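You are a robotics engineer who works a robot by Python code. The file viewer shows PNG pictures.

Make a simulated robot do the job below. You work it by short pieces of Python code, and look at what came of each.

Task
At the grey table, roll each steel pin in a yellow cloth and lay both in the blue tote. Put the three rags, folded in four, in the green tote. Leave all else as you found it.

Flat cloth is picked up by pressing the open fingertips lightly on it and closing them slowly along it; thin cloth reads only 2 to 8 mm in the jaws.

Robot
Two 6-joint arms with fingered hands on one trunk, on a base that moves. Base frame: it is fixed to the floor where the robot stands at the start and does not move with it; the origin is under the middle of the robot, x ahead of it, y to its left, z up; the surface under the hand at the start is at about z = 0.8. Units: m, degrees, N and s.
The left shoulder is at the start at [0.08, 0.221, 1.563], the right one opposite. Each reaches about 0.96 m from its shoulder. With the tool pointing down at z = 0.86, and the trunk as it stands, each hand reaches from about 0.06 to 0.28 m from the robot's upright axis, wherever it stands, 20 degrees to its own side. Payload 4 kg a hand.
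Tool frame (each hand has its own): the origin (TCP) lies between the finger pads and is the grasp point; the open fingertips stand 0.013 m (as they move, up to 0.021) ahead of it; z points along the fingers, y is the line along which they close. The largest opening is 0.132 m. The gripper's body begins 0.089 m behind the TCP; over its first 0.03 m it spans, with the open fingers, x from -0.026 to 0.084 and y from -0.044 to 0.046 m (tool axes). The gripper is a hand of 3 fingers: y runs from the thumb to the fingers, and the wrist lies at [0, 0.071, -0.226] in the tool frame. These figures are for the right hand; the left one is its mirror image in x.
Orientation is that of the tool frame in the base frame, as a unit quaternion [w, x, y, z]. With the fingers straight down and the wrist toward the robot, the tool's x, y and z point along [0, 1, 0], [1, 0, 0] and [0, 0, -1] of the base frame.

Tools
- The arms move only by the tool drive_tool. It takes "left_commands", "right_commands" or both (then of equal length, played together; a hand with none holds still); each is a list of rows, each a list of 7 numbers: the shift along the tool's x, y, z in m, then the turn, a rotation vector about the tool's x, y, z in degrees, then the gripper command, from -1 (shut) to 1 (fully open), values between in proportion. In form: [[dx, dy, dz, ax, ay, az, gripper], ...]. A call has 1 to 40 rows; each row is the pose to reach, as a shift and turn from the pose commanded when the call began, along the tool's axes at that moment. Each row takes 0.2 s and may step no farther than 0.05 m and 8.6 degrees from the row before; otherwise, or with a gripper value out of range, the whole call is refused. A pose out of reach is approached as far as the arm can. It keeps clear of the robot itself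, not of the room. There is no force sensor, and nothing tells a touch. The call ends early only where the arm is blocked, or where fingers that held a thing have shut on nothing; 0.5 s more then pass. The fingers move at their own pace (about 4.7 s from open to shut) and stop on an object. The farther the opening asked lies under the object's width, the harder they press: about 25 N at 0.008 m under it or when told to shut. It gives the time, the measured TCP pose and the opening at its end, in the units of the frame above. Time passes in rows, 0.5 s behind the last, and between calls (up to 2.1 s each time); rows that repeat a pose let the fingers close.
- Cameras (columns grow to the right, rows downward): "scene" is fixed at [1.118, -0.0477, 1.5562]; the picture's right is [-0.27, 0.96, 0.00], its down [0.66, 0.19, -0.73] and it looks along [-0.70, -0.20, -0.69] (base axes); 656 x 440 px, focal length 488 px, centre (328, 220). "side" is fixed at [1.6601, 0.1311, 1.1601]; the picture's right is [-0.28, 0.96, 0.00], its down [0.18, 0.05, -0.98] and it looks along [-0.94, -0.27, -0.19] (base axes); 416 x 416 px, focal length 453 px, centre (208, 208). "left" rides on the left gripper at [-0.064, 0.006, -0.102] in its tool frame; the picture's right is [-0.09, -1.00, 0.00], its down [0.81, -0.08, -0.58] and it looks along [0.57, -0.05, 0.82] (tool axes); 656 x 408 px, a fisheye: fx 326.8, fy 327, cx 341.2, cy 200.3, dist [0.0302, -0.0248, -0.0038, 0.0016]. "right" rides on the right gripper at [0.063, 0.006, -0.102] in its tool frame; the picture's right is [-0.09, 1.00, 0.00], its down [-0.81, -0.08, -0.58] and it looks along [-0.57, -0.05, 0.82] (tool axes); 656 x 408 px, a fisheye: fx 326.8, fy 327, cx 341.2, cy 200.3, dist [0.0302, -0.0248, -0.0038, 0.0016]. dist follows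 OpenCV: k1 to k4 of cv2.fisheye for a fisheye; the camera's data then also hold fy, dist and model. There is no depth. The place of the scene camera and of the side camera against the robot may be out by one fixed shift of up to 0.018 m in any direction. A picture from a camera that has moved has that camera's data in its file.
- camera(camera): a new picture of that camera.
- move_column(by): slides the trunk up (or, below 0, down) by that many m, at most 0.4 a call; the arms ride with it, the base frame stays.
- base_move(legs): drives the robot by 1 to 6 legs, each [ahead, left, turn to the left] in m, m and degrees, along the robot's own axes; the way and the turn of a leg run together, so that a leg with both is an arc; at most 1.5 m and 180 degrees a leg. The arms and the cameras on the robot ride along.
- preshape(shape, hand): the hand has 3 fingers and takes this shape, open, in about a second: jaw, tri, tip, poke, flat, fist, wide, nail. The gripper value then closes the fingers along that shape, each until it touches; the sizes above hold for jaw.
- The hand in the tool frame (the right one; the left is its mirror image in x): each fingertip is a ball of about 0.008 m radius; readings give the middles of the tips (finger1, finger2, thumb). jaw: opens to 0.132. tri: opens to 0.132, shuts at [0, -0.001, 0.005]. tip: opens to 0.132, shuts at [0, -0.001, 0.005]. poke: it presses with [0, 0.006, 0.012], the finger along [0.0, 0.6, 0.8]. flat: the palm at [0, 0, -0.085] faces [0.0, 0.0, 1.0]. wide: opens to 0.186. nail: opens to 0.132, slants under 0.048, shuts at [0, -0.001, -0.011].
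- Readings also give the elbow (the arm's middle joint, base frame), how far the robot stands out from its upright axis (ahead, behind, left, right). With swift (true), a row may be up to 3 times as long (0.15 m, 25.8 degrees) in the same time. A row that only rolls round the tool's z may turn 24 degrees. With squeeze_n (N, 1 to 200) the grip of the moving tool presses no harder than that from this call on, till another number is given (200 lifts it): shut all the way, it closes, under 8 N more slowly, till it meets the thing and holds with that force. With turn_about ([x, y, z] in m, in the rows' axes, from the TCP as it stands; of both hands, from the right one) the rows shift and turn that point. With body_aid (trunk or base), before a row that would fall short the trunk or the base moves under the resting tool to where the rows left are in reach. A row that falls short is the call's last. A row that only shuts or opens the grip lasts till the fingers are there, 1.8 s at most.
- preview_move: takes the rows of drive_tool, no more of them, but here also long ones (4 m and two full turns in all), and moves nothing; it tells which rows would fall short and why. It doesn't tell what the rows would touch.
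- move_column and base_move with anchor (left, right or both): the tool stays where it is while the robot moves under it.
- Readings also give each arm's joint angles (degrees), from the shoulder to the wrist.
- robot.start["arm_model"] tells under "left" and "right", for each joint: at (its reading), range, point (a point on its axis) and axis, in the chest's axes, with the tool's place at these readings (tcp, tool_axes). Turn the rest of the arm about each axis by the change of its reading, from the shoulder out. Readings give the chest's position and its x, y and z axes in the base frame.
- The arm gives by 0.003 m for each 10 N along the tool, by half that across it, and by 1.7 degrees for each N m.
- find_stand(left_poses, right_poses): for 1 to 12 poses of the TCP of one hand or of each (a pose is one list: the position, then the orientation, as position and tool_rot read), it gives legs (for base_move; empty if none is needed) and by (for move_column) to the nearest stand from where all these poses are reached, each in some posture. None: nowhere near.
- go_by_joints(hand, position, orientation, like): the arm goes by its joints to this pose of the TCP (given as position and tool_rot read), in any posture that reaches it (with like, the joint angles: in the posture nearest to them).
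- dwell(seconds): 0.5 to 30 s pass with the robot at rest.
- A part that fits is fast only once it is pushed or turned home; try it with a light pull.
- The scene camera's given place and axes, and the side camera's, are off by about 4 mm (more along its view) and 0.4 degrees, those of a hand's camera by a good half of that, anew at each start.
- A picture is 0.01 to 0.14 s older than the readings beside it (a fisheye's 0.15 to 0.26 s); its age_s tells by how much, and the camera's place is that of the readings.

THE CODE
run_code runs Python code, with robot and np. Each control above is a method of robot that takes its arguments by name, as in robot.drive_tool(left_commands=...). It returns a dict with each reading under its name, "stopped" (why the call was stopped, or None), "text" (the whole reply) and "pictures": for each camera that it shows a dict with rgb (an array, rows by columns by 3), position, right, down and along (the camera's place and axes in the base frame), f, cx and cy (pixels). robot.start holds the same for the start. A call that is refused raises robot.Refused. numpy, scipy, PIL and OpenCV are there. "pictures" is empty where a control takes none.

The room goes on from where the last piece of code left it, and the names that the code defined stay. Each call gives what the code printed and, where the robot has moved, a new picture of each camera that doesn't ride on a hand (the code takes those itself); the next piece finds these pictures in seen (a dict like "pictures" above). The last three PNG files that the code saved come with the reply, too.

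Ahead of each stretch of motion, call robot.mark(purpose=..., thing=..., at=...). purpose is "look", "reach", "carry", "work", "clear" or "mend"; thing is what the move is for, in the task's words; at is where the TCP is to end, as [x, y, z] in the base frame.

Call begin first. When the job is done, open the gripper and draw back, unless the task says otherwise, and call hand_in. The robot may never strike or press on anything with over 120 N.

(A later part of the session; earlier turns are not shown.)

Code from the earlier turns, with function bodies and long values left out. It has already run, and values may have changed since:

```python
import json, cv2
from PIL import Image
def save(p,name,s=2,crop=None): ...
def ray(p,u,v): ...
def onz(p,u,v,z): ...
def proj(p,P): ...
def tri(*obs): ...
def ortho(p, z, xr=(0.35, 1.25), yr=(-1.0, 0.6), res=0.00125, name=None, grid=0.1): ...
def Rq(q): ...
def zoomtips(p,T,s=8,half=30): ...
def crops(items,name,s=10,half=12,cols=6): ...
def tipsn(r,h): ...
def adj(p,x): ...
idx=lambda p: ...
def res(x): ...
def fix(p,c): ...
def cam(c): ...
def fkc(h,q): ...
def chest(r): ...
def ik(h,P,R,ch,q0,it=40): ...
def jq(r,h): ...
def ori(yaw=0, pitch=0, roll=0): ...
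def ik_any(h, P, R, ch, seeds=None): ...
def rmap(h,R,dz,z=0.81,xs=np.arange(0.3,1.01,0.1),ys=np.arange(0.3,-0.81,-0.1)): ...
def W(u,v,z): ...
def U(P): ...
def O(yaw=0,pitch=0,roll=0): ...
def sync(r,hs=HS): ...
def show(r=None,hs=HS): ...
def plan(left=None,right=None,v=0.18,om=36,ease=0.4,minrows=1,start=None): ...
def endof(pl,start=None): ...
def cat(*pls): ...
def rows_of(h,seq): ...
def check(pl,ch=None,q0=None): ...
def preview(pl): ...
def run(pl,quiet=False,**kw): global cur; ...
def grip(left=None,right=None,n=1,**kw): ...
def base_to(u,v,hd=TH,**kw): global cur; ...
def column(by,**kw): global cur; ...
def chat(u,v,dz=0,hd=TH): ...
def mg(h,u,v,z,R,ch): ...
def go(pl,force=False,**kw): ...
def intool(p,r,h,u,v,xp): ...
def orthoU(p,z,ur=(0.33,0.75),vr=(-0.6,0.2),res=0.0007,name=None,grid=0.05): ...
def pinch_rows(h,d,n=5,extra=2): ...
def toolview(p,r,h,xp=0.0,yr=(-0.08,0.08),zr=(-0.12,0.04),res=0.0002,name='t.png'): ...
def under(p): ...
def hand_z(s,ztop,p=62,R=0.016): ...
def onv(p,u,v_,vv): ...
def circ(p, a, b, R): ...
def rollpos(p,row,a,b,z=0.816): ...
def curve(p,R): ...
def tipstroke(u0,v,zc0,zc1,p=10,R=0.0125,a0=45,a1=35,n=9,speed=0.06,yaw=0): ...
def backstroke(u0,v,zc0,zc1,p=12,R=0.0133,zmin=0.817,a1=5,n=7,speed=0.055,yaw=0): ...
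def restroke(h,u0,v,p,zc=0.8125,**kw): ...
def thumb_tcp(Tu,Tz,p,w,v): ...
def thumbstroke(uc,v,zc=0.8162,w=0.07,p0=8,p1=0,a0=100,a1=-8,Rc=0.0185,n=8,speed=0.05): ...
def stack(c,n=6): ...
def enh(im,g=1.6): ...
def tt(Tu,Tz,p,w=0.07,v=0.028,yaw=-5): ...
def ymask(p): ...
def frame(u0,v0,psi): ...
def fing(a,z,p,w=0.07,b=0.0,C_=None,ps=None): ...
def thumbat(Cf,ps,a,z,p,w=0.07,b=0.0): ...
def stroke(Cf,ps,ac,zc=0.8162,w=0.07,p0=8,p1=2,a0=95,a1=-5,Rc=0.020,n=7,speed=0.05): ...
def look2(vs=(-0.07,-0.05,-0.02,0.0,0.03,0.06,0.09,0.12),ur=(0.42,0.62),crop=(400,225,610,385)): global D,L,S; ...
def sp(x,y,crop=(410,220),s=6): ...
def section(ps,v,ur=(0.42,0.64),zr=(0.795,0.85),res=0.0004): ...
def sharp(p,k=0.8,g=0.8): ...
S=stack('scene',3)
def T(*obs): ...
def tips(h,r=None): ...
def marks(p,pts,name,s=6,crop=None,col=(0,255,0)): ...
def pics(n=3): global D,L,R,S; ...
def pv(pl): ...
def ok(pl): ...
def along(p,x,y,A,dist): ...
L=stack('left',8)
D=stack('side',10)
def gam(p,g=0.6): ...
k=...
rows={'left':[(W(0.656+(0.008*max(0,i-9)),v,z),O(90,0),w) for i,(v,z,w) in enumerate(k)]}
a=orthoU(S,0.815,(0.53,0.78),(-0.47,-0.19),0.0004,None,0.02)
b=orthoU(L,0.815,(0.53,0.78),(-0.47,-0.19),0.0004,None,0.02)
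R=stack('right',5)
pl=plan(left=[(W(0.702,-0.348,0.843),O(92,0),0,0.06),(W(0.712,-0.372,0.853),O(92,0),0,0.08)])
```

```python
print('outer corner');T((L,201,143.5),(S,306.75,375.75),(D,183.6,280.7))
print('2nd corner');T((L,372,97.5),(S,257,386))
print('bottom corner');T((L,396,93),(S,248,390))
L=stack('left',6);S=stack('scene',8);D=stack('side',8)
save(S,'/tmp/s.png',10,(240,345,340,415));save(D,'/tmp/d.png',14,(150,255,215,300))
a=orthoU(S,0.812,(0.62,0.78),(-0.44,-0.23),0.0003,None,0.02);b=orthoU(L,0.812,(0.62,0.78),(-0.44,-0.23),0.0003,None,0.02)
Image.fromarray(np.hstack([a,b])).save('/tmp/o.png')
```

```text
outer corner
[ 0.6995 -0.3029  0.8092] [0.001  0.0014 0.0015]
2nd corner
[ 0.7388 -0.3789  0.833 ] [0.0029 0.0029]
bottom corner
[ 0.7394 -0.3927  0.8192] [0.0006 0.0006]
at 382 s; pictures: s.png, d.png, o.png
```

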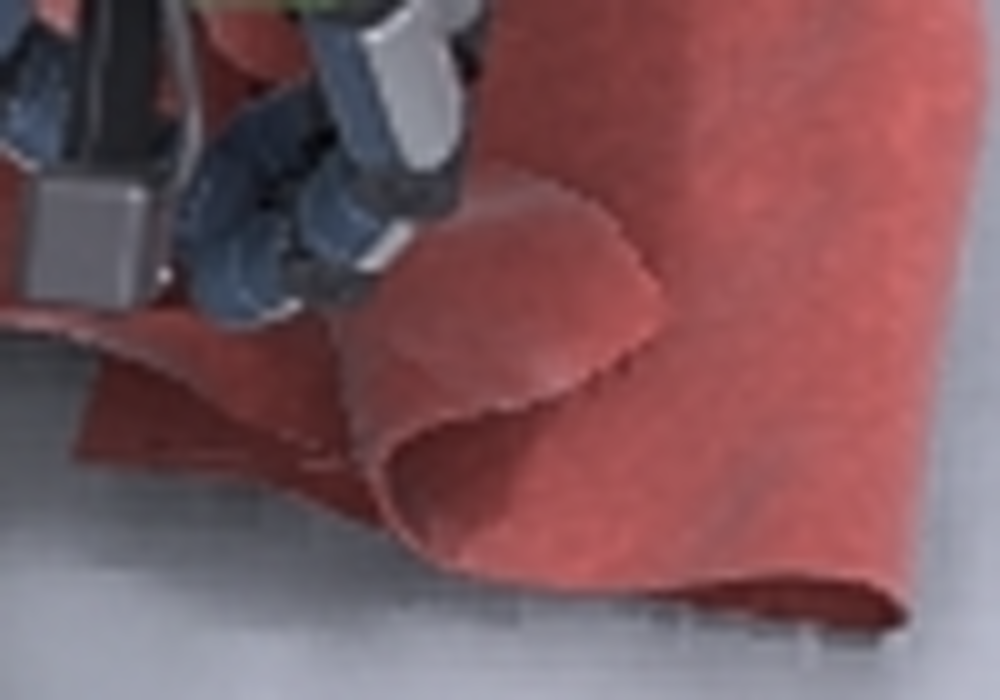

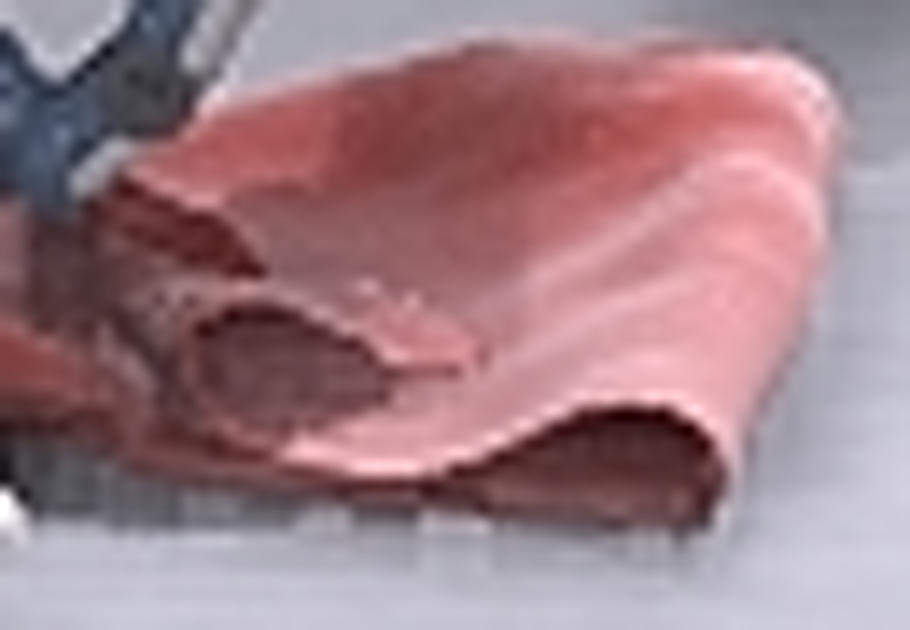

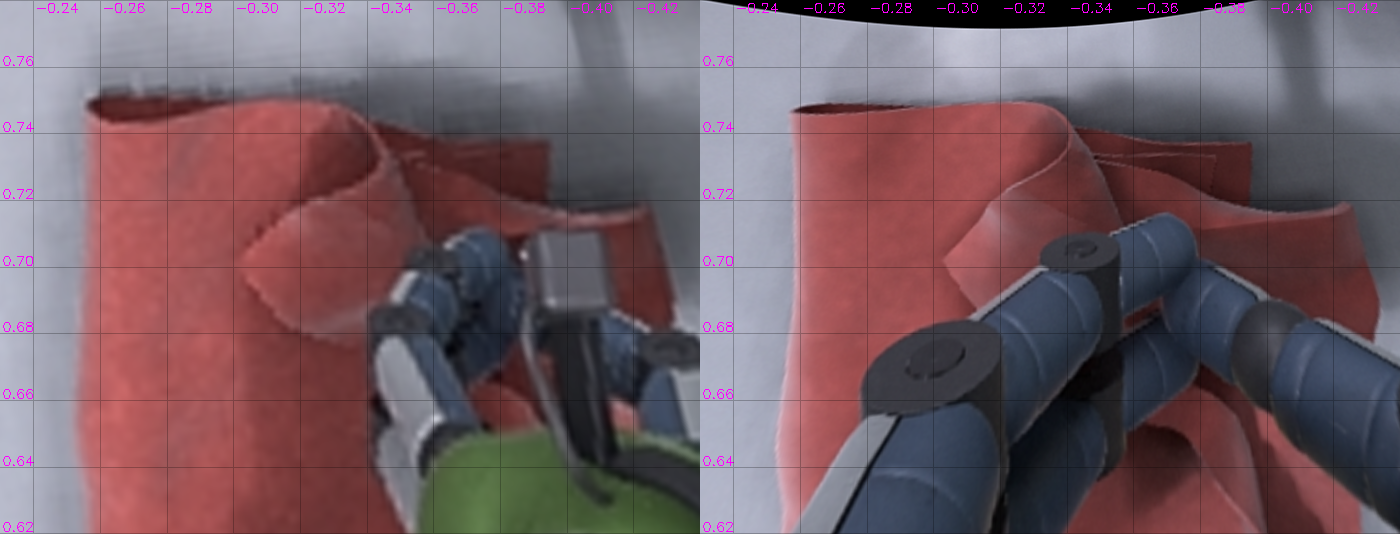

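```python
robot.mark(purpose='mend',thing='red rag (turned-back corner)',at=list(W(0.707,-0.321,0.8198)))
pl=plan(left=[(W(0.708,-0.335,0.853),O(40,0),0.053),(W(0.707,-0.321,0.842),O(15,0),0.053),(W(0.707,-0.321,0.8198),O(15,0),0.053,0.06)],om=38)
go(pl,quiet=True)
show(hs=('left',))
L0=stack('left',2)
run({'left':pinch_rows('left',W(-0.004,-0.001,0),5,2)},squeeze_n=20,quiet=False)
pl=plan(left=[(W(0.706,-0.328,0.838),O(15,0),0,0.05),(W(0.714,-0.348,0.850),O(15,0),0,0.08)])
go(pl)
pics(3)
Image.fromarray(np.vstack([L0['rgb'],L['rgb']])).resize((1312,1632)).save('/tmp/lr.png')
save(S,'/tmp/s.png',4,(180,250,450,430))
save(D,'/tmp/d.png',7,(120,215,260,305))
```

```text
left 14 rows margins [57, 53, 48, 43, 38, 34, 30, 26, 23, 21, 20, 23, 18, 10] q end [-28.  37.  12.  26. -82.  31.] maxdq 10
NOTE ["left joints allow a turn about the tool's z of: [0.0, 0.0]"]
t 385.7 stopped None base [0.3008, -0.2602, 9.1] chest z 1.5775
  left uvz [ 0.7069 -0.3202  0.8205] err mm [-0.1  0.8  0.7] deg [-0.2  0.2  0.2] w 0.0511 tips [[-0.0116, 0.0337, 0.0065], [0.0118, 0.0339, 0.0063], [0.0004, -0.0355, 0.0047]] q [-27.2, 39.3, 0.0, 6.9, 26.0, -79.3, 29.2]
NOTE ["left joints allow a turn about the tool's z of: [0.0, -120.0]"]
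t 389.5 stopped None base [0.3008, -0.2602, 9.1] chest z 1.5773
  left uvz [ 0.705  -0.3228  0.8201] err mm [ 2.  -0.8  0.3] deg [-0.1  0.1  0.2] w 0.0 tips [[-0.0129, 0.0074, 0.0053], [0.0112, 0.0064, 0.0062], [0.0, -0.0102, 0.005]] q [-27.6, 34.2, 0.0, 17.4, 25.8, -84.1, 31.8]
left 6 rows margins [20, 25, 23, 22, 23, 23] q end [-30.  31.  29.  27. -92.  38.] maxdq 5
NOTE ["left joints allow a turn about the tool's z of: [10.0, -120.0]"]
t 391.2 stopped None base [0.3008, -0.2602, 9.1] chest z 1.5773
  left uvz [ 0.7144 -0.3478  0.8494] err mm [ 0.4  0.2 -0.6] deg [-0.1  0.1  0.2] w 0.0 tips [[-0.0129, 0.0074, 0.0053], [0.0112, 0.0064, 0.0062], [0.0, -0.0102, 0.005]] q [-29.6, 31.3, 0.0, 29.3, 26.7, -91.5, 37.4]
at 391 s; pictures: scene, side, lr.png, s.png, d.png
```

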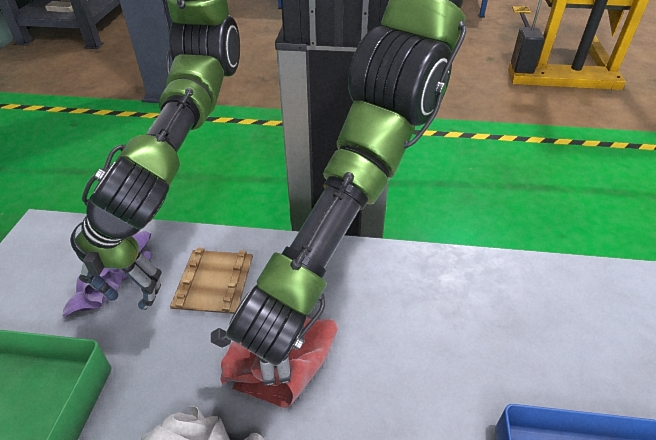

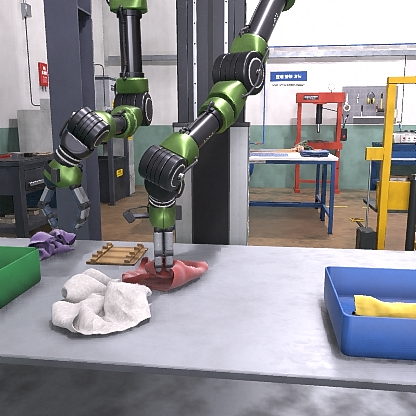

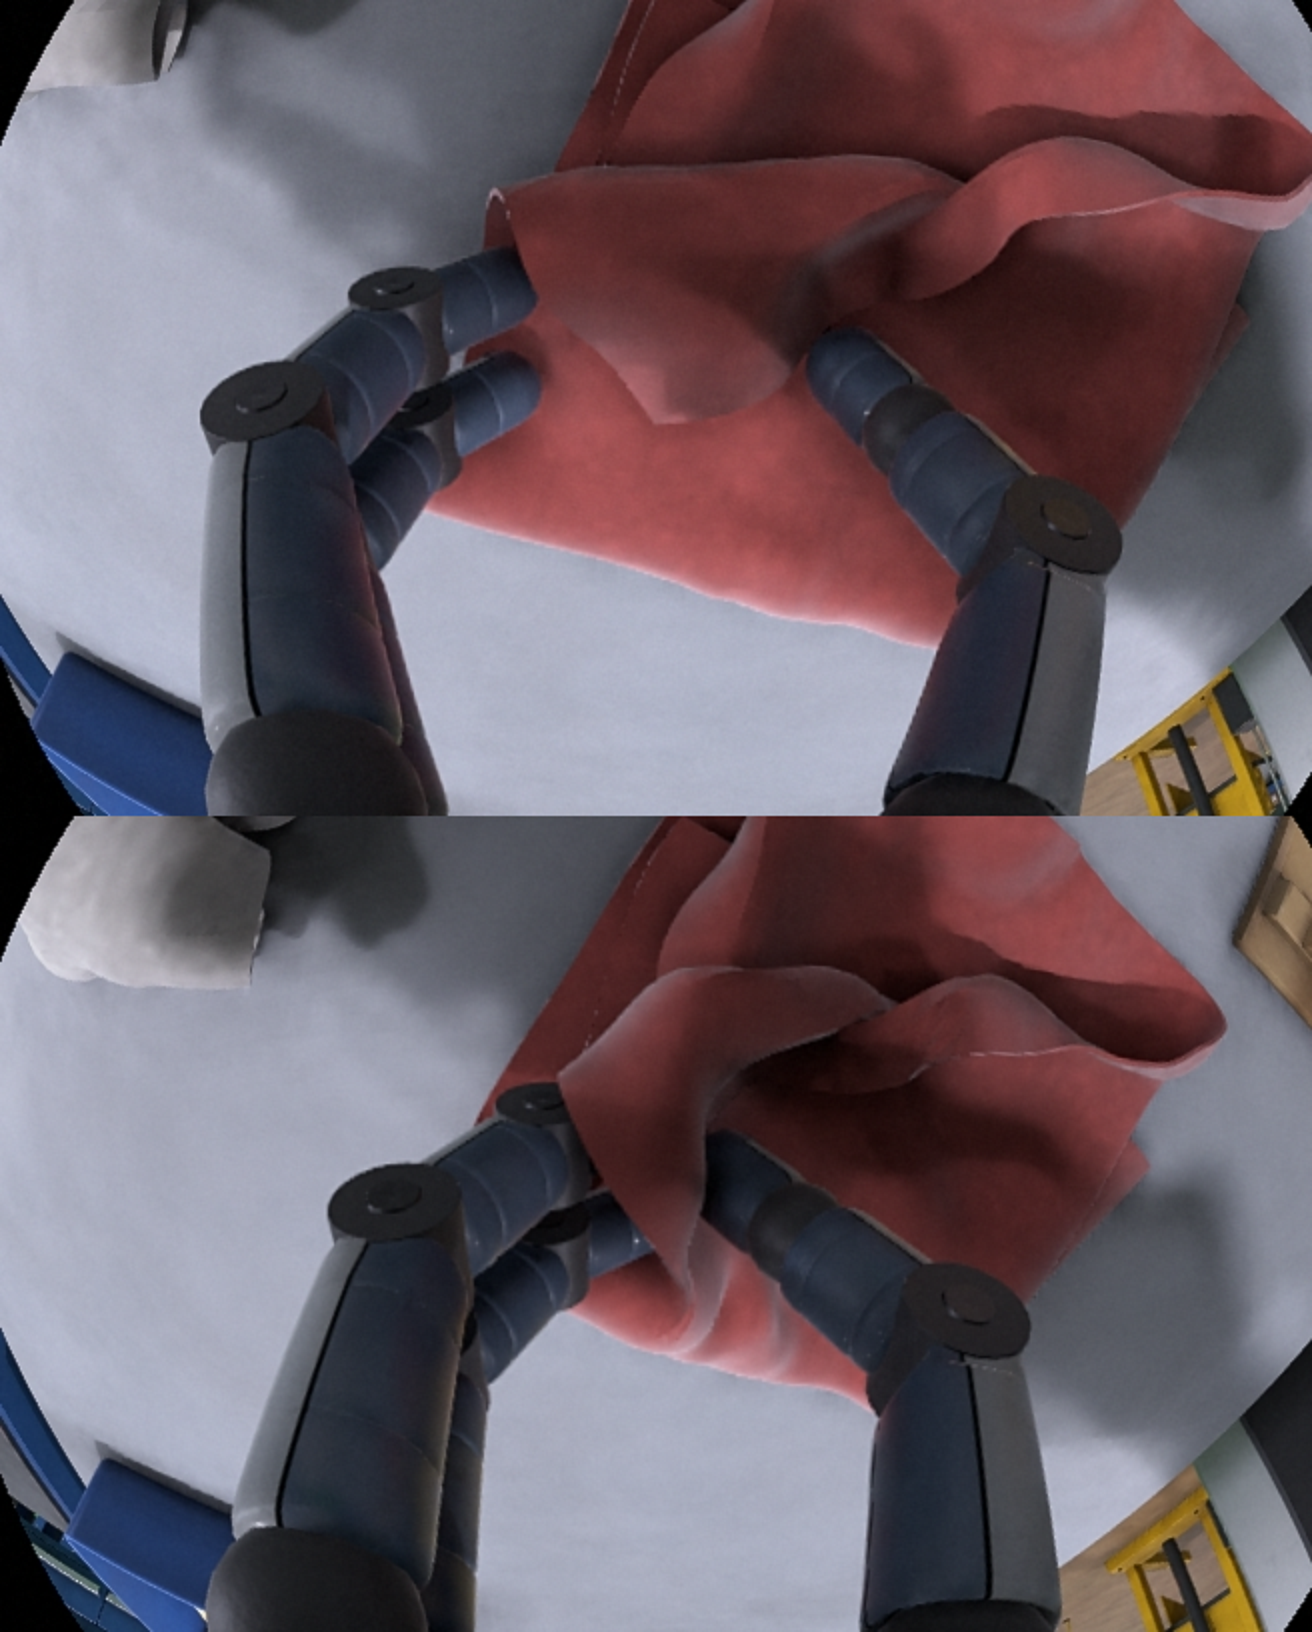

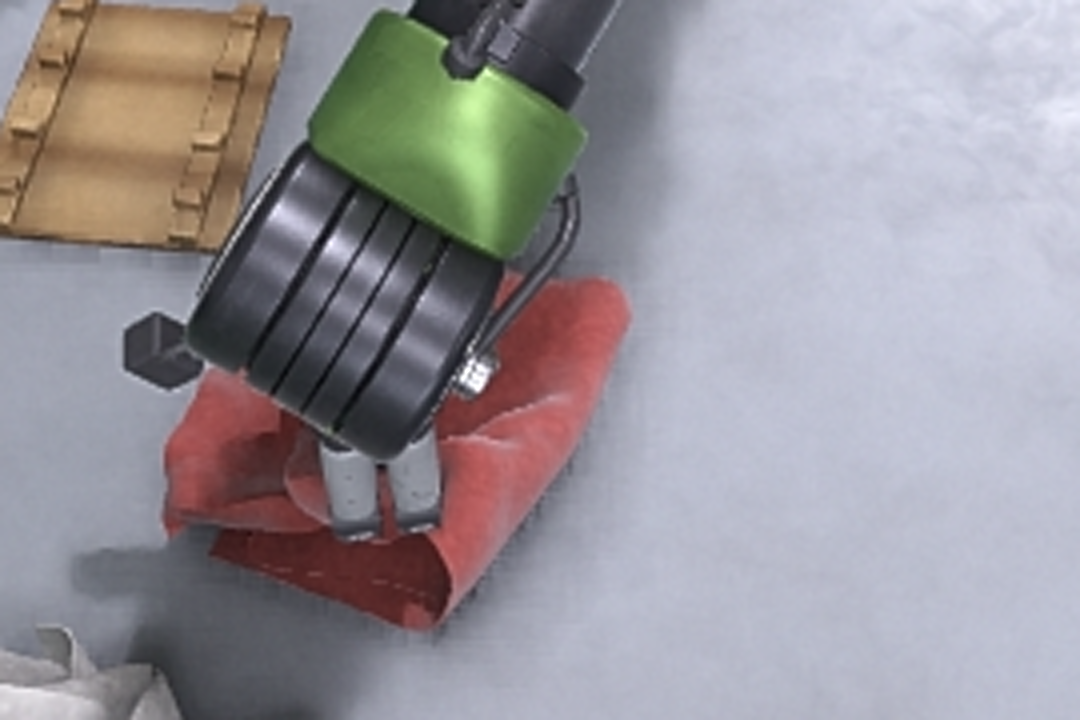

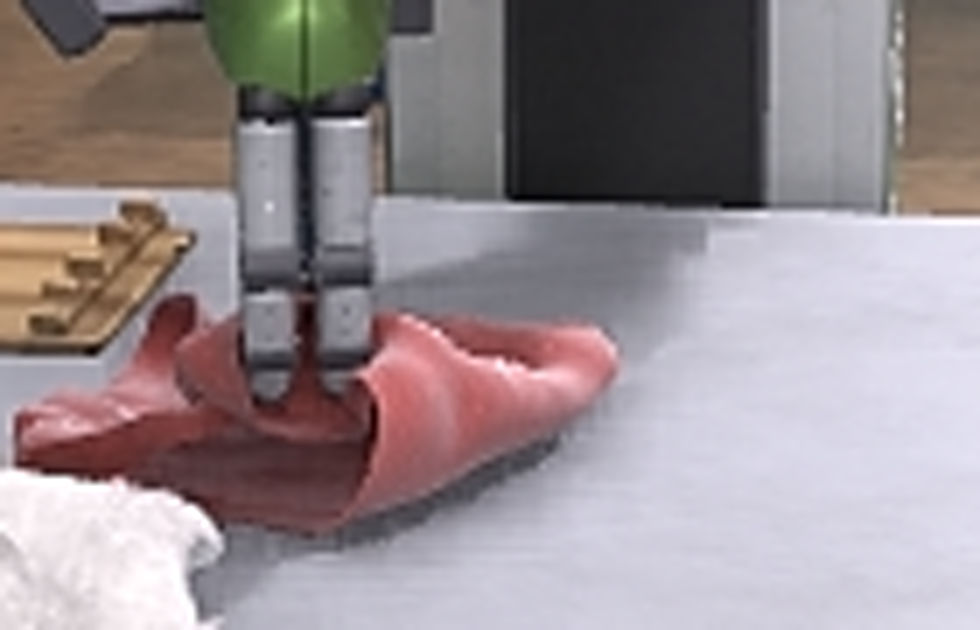

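```python
robot.mark(purpose='mend',thing='red rag (turned-back corner)',at=list(W(0.70,-0.343,0.836)))
k=[(0.713,-0.344,0.844,0.0),(0.711,-0.340,0.838,0.0),(0.706,-0.341,0.836,0.024),(0.701,-0.342,0.836,0.024),(0.698,-0.343,0.836,0.024),(0.698,-0.343,0.836,0.024)]
go({'left':[(W(u,v,z),O(15,0),w) for u,v,z,w in k]})
pics(3)
save(L,'/tmp/l.png',2)
save(S,'/tmp/s.png',4,(180,250,450,430))
save(D,'/tmp/d.png',7,(120,215,260,305))
```

```text
left 6 rows margins [24, 22, 24, 24, 24, 24] q end [-30.  29.  31.  27. -91.  38.] maxdq 3
NOTE ["left joints allow a turn about the tool's z of: [20.0, -120.0]"]
t 392.8 stopped None base [0.3008, -0.2602, 9.1] chest z 1.5773
  left uvz [ 0.6985 -0.3427  0.8358] err mm [ 0.5  0.3 -0.2] deg [-0.   0.2  0.2] w 0.0252 tips [[-0.0119, 0.0198, 0.0048], [0.0121, 0.0205, 0.0046], [-0.0002, -0.0209, 0.0042]] q [-30.0, 28.8, 0.0, 31.0, 26.9, -90.6, 37.3]
at 393 s; pictures: scene, side, l.png, s.png, d.png
```

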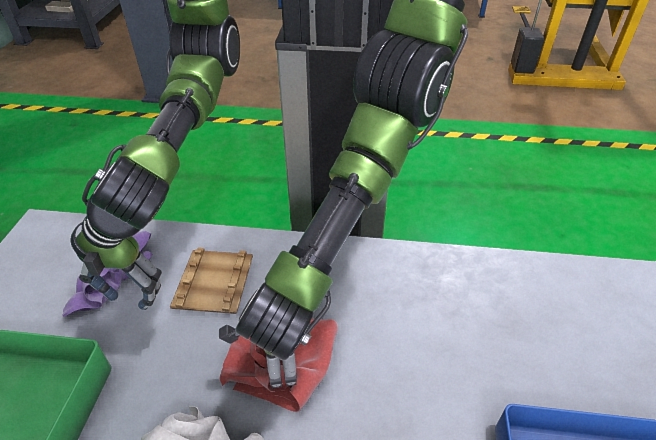

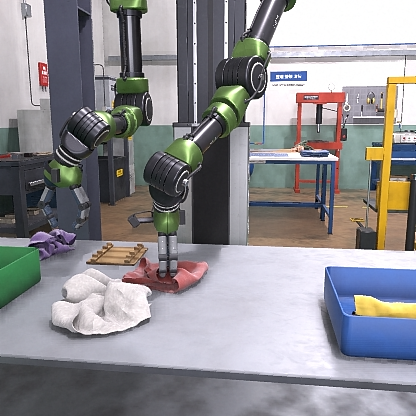

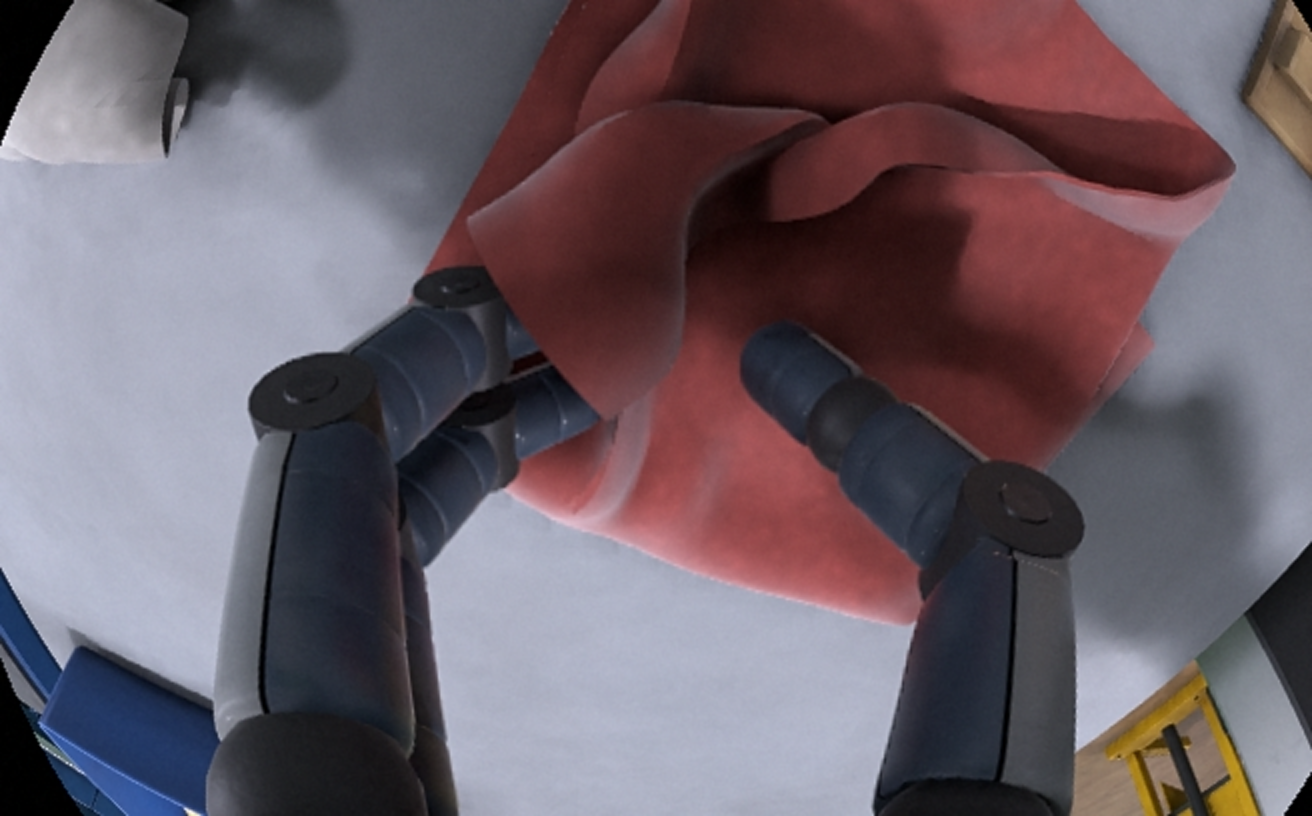

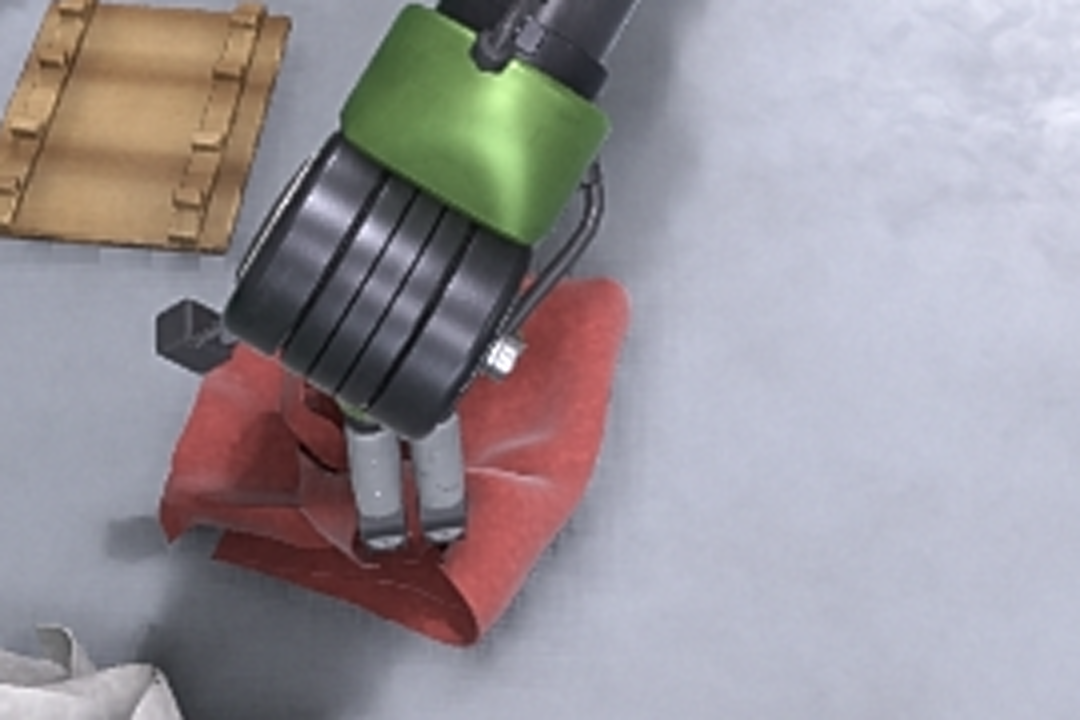

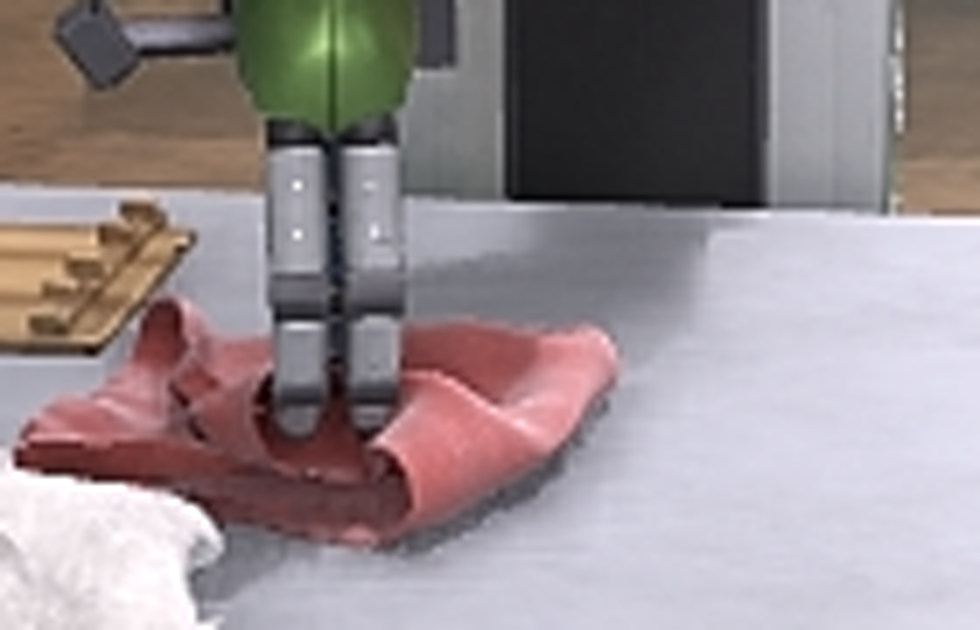

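```python
robot.mark(purpose='mend',thing='red rag (turned-back corner)',at=list(W(0.69,-0.445,0.836)))
pl=plan(left=[(W(0.693,-0.362,0.843),O(23,0),0.024,0.07),(W(0.688,-0.395,0.841),O(36,0),0.024,0.07),(W(0.688,-0.442,0.834),O(52,0),0.024,0.07)],
        right=[(None,None,None),(W(0.645,-0.615,0.925),O(90,0),0.04),(W(0.635,-0.64,0.925),O(90,0),0.04)])
go(pl)
pics(3)
save(L,'/tmp/l.png',2)
save(S,'/tmp/s.png',4,(150,250,420,430))
save(D,'/tmp/d.png',7,(100,215,240,305))
```

```text
left 10 rows margins [24, 24, 26, 29, 33, 32, 29, 26, 24, 23] q end [-38.  32.  25.  45. -65.  67.] maxdq 5
right 10 rows margins [27, 27, 27, 28, 29, 29, 30, 31, 32, 32] q end [ 10. -13. 100. -40. -82. -96.] maxdq 1
NOTE ["left joints allow a turn about the tool's z of: [0.0, -70.0]", "right joints allow a turn about the tool's z of: [50.0, -60.0]"]
t 395.9 stopped None base [0.3008, -0.2602, 9.1] chest z 1.5773
  left uvz [ 0.6887 -0.442   0.8343] err mm [0.7 0.  0.3] deg [-0.2  0.2 -0.3] w 0.0252 tips [[-0.0119, 0.0198, 0.0048], [0.0121, 0.0205, 0.0046], [-0.0002, -0.0209, 0.0042]] q [-38.1, 32.0, 0.0, 24.8, 45.2, -65.7, 66.6]
  right uvz [ 0.6347 -0.6393  0.9253] err mm [-0.3  0.7  0.3] deg [ 0.1 -0.1  0.1] w 0.04 tips [[0.0127, 0.0282, 0.006], [-0.0124, 0.0274, 0.0051], [-0.0002, -0.0294, 0.0044]] q [9.2, -13.0, 0.0, 100.7, -39.8, -82.5, -95.1]
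at 396 s; pictures: scene, side, l.png, s.png, d.png
```

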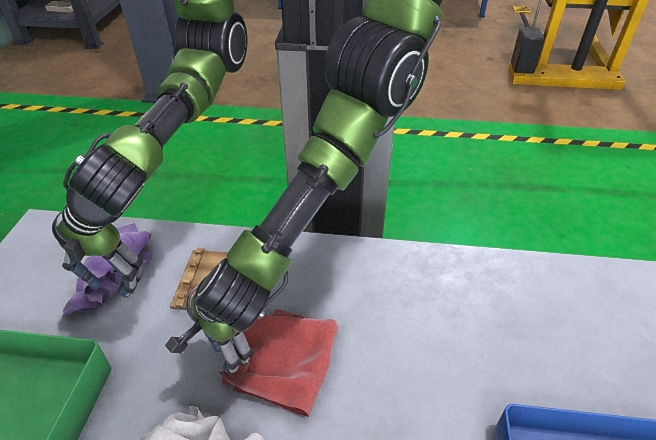

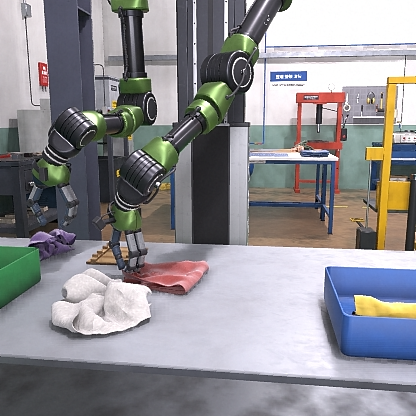

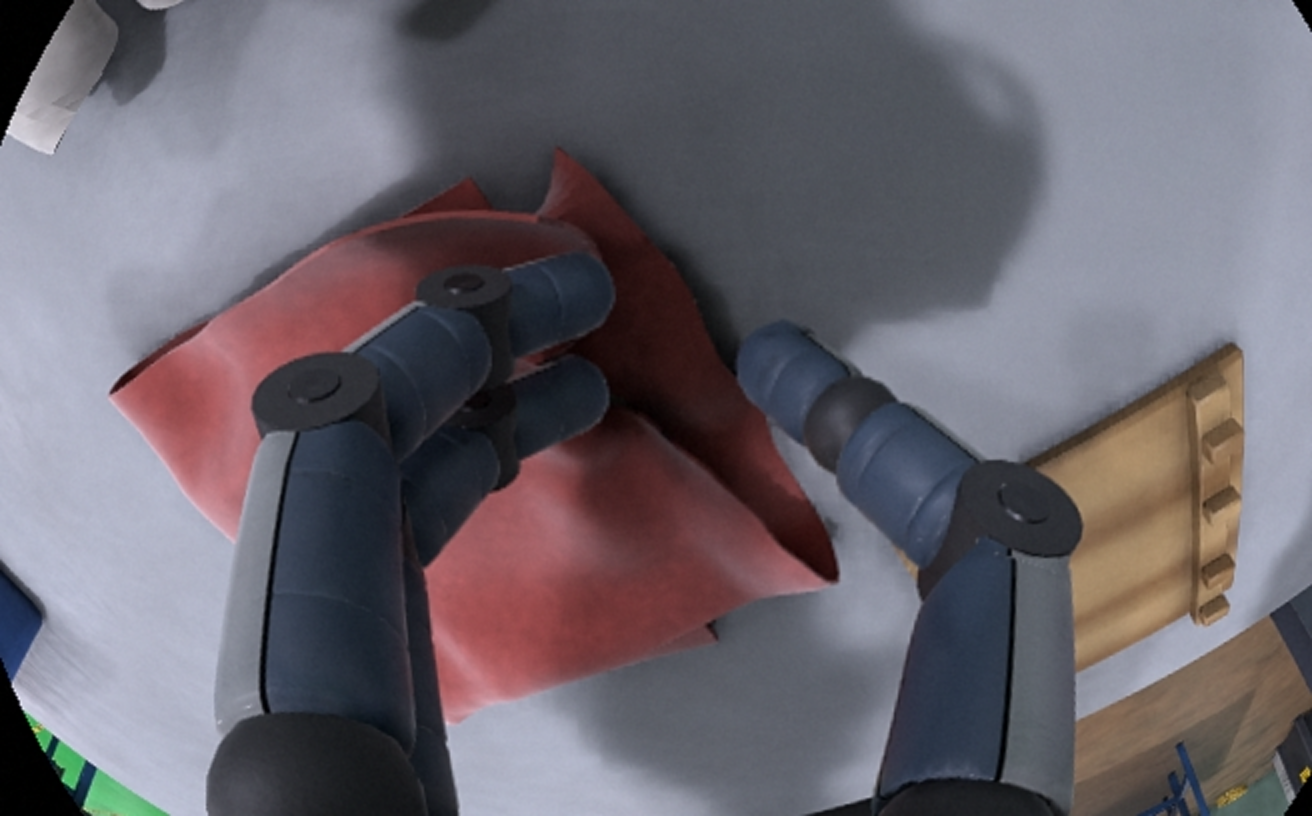

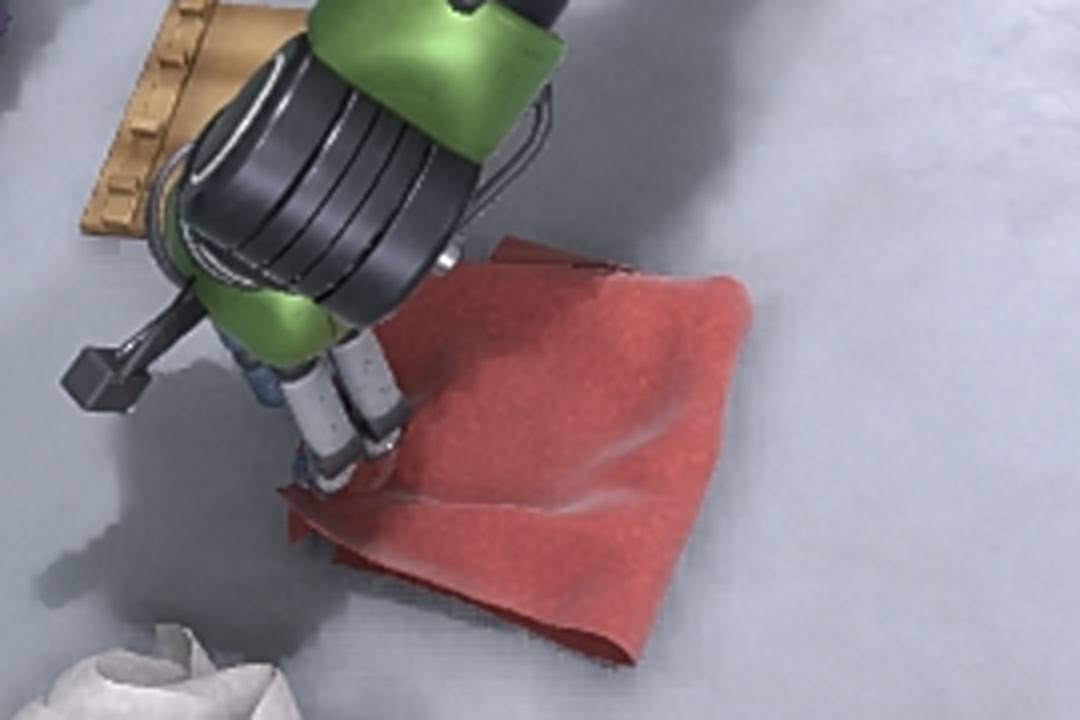

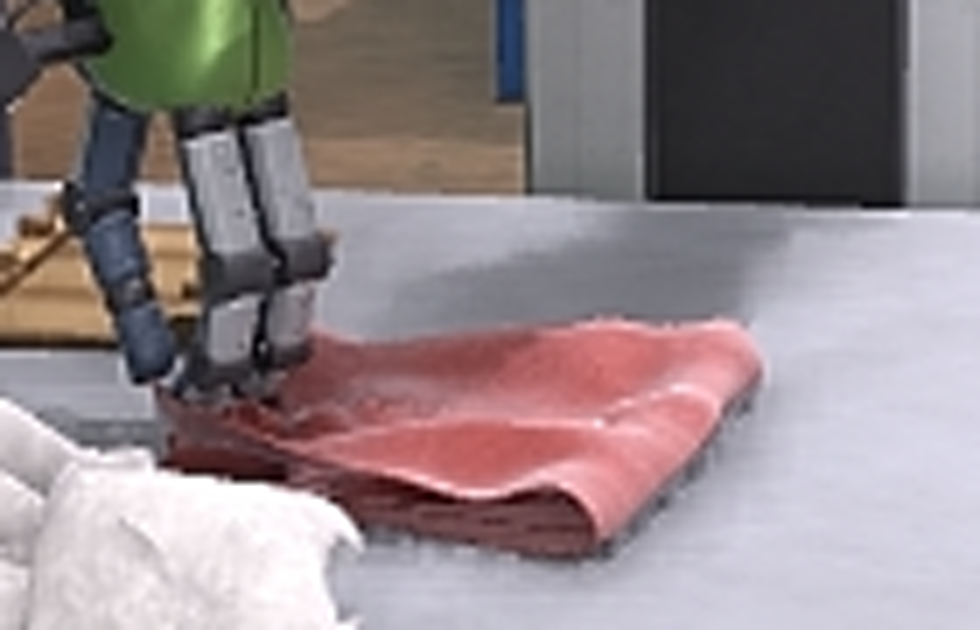

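```python
robot.mark(purpose='mend',thing='red rag (overhanging upper half)',at=list(W(0.665,-0.425,0.89)))
pl=plan(left=[(W(0.686,-0.447,0.862),O(60,0),0.028,0.08),(W(0.665,-0.425,0.89),O(78,0),0.028,0.08)])
go(pl)
pics(4)
save(L,'/tmp/l.png',2)
a=orthoU(S,0.812,(0.53,0.79),(-0.49,-0.21),0.0004,None,0.02);b=orthoU(L,0.812,(0.53,0.79),(-0.49,-0.21),0.0004,None,0.02)
Image.fromarray(np.hstack([a,b])).save('/tmp/o.png')
Image.fromarray(np.vstack([cv2.resize(D['rgb'][215:305,100:240],None,fx=7,fy=7,interpolation=cv2.INTER_CUBIC),cv2.resize(R['rgb'][0:180,460:656],None,fx=5,fy=5,interpolation=cv2.INTER_CUBIC)])).save('/tmp/d.png')
```

```text
left 7 rows margins [26, 34, 43, 47, 48, 49, 50] q end [-39.  11.  69.  39. -65. 104.] maxdq 8
NOTE ["left joints allow a turn about the tool's z of: [300.0, -50.0]"]
t 397.7 stopped None base [0.3008, -0.2602, 9.1] chest z 1.5773
  left uvz [ 0.6652 -0.4247  0.8904] err mm [0.2 0.3 0.4] deg [ 0.   0.2 -0.1] w 0.0288 tips [[-0.0122, 0.0218, 0.0055], [0.0115, 0.022, 0.0059], [-0.0005, -0.023, 0.0031]] q [-39.2, 10.8, 0.0, 68.7, 39.4, -65.2, 104.1]
at 398 s; pictures: scene, side, l.png, o.png, d.png
```

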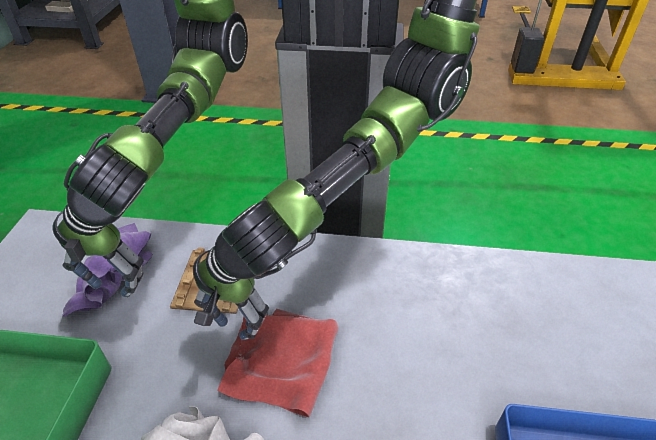

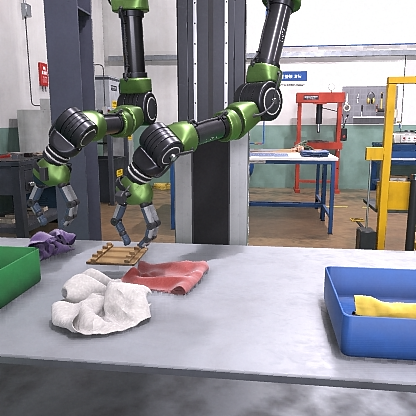

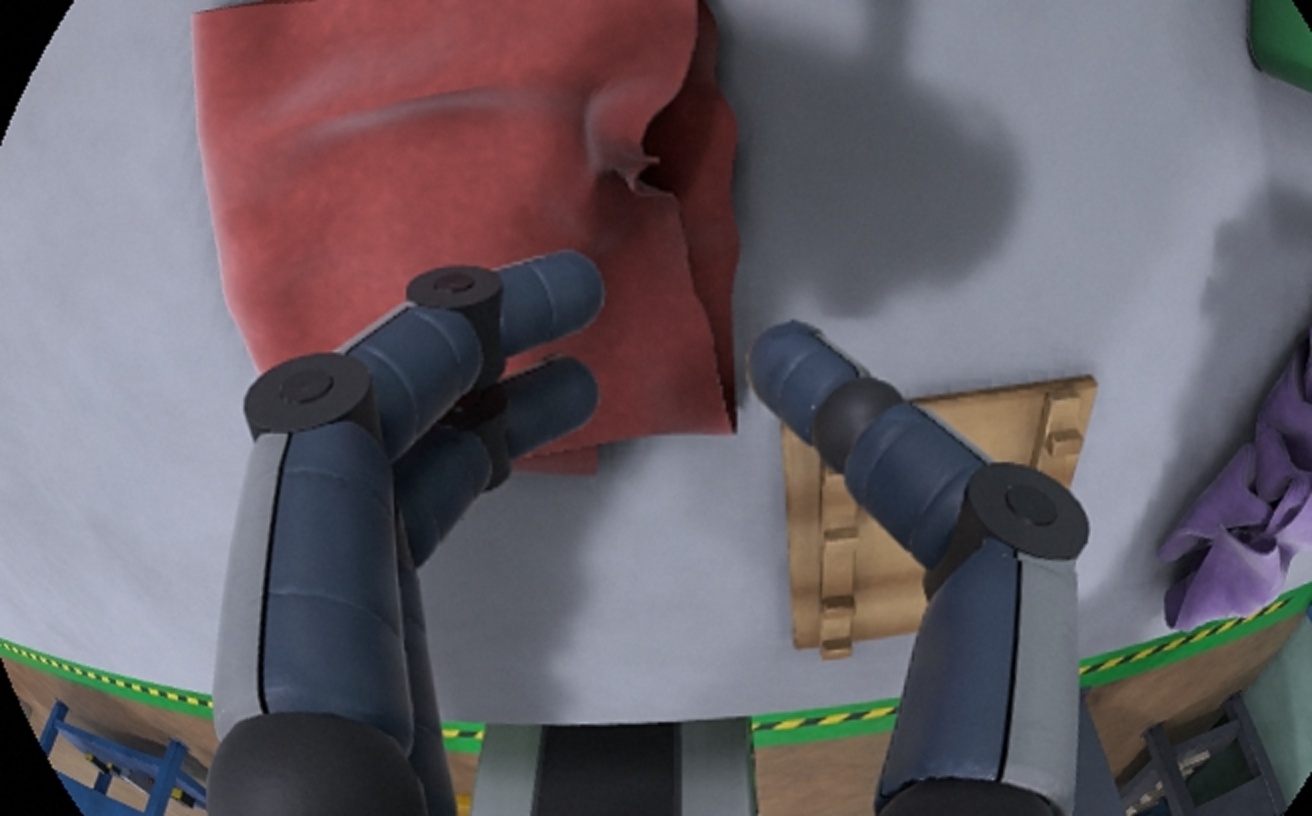

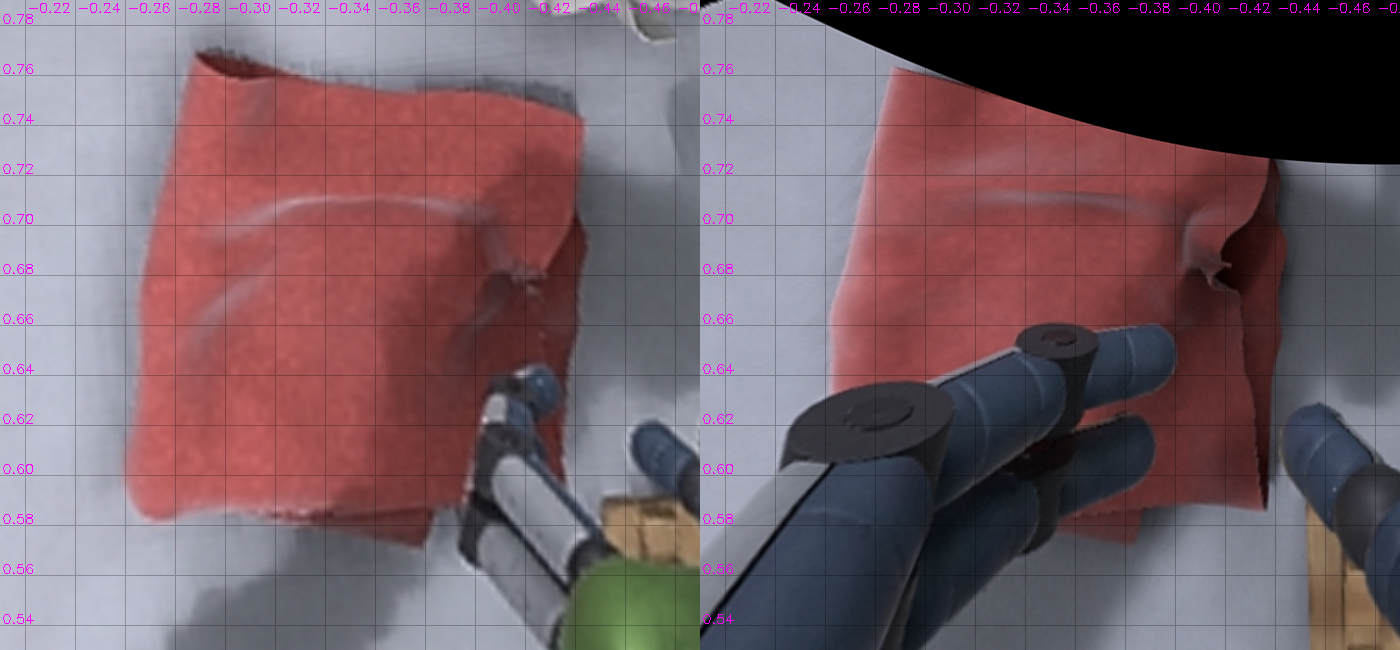

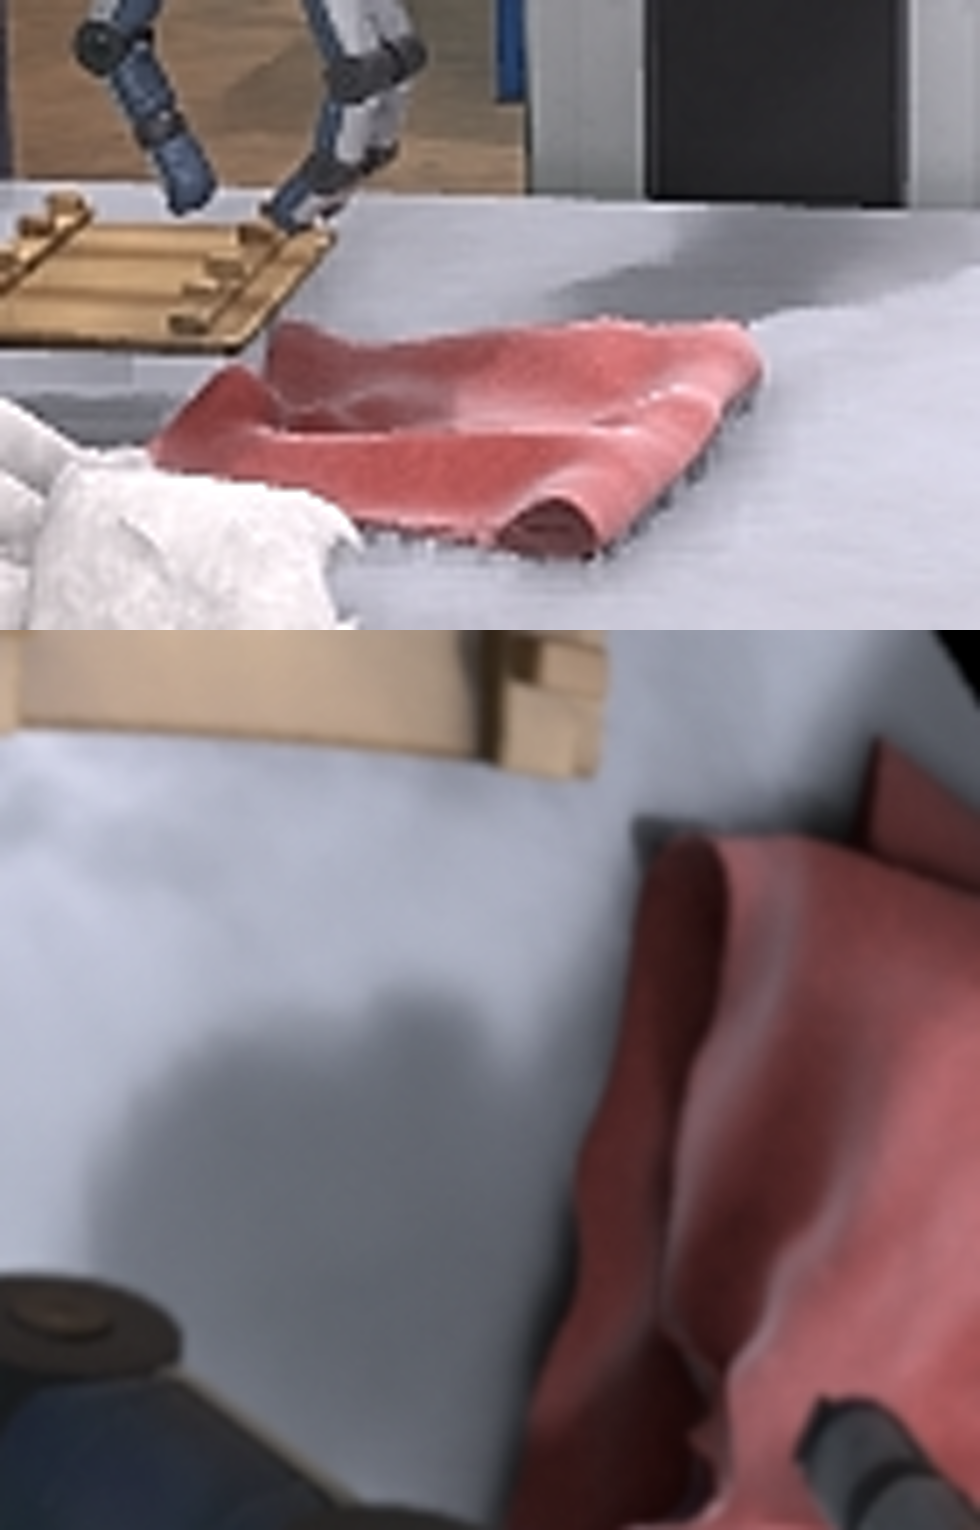

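```python
T((L,368,216),(R,460+690/5,(838-630)/5));T((L,298.5,237.5),(S,276,309))
robot.mark(purpose='mend',thing='red rag (overhanging upper half)',at=list(W(0.606,-0.416,0.818)))
pl=plan(left=[(W(0.622,-0.416,0.868),O(25,0),0.036),(W(0.606,-0.415,0.850),O(3,1),0.036)],om=38)
go(pl)
pics(3)
pts=[W(0.606+du,-0.415+dv,0.812) for du,dv in ((0.026,0.012),(0.026,-0.012),(-0.027,0))]
marks(L,pts,'/tmp/l.png',2)
save(D,'/tmp/d.png',7,(100,215,240,305))
```

```text
[ 0.5913 -0.4372  0.8157] [0.0014 0.0014]
[ 0.5654 -0.3817  0.8034] [0.0002 0.0002]
left 12 rows margins [48, 45, 41, 37, 33, 29, 26, 23, 21, 19, 18, 18] q end [-45.  20.  48.  28. -96.  44.] maxdq 6
NOTE ["left joints allow a turn about the tool's z of: [230.0, -120.0]"]
t 400.5 stopped None base [0.3008, -0.2602, 9.1] chest z 1.5773
  left uvz [ 0.6063 -0.4151  0.85  ] err mm [ 0.3 -0.1 -0. ] deg [-0.3  0.3  0.1] w 0.0364 tips [[-0.0117, 0.0262, 0.0055], [0.0124, 0.026, 0.005], [0.0005, -0.0267, 0.0037]] q [-44.9, 20.0, 0.0, 48.5, 28.1, -96.4, 43.5]
at 400 s; pictures: scene, side, l.png, d.png
```

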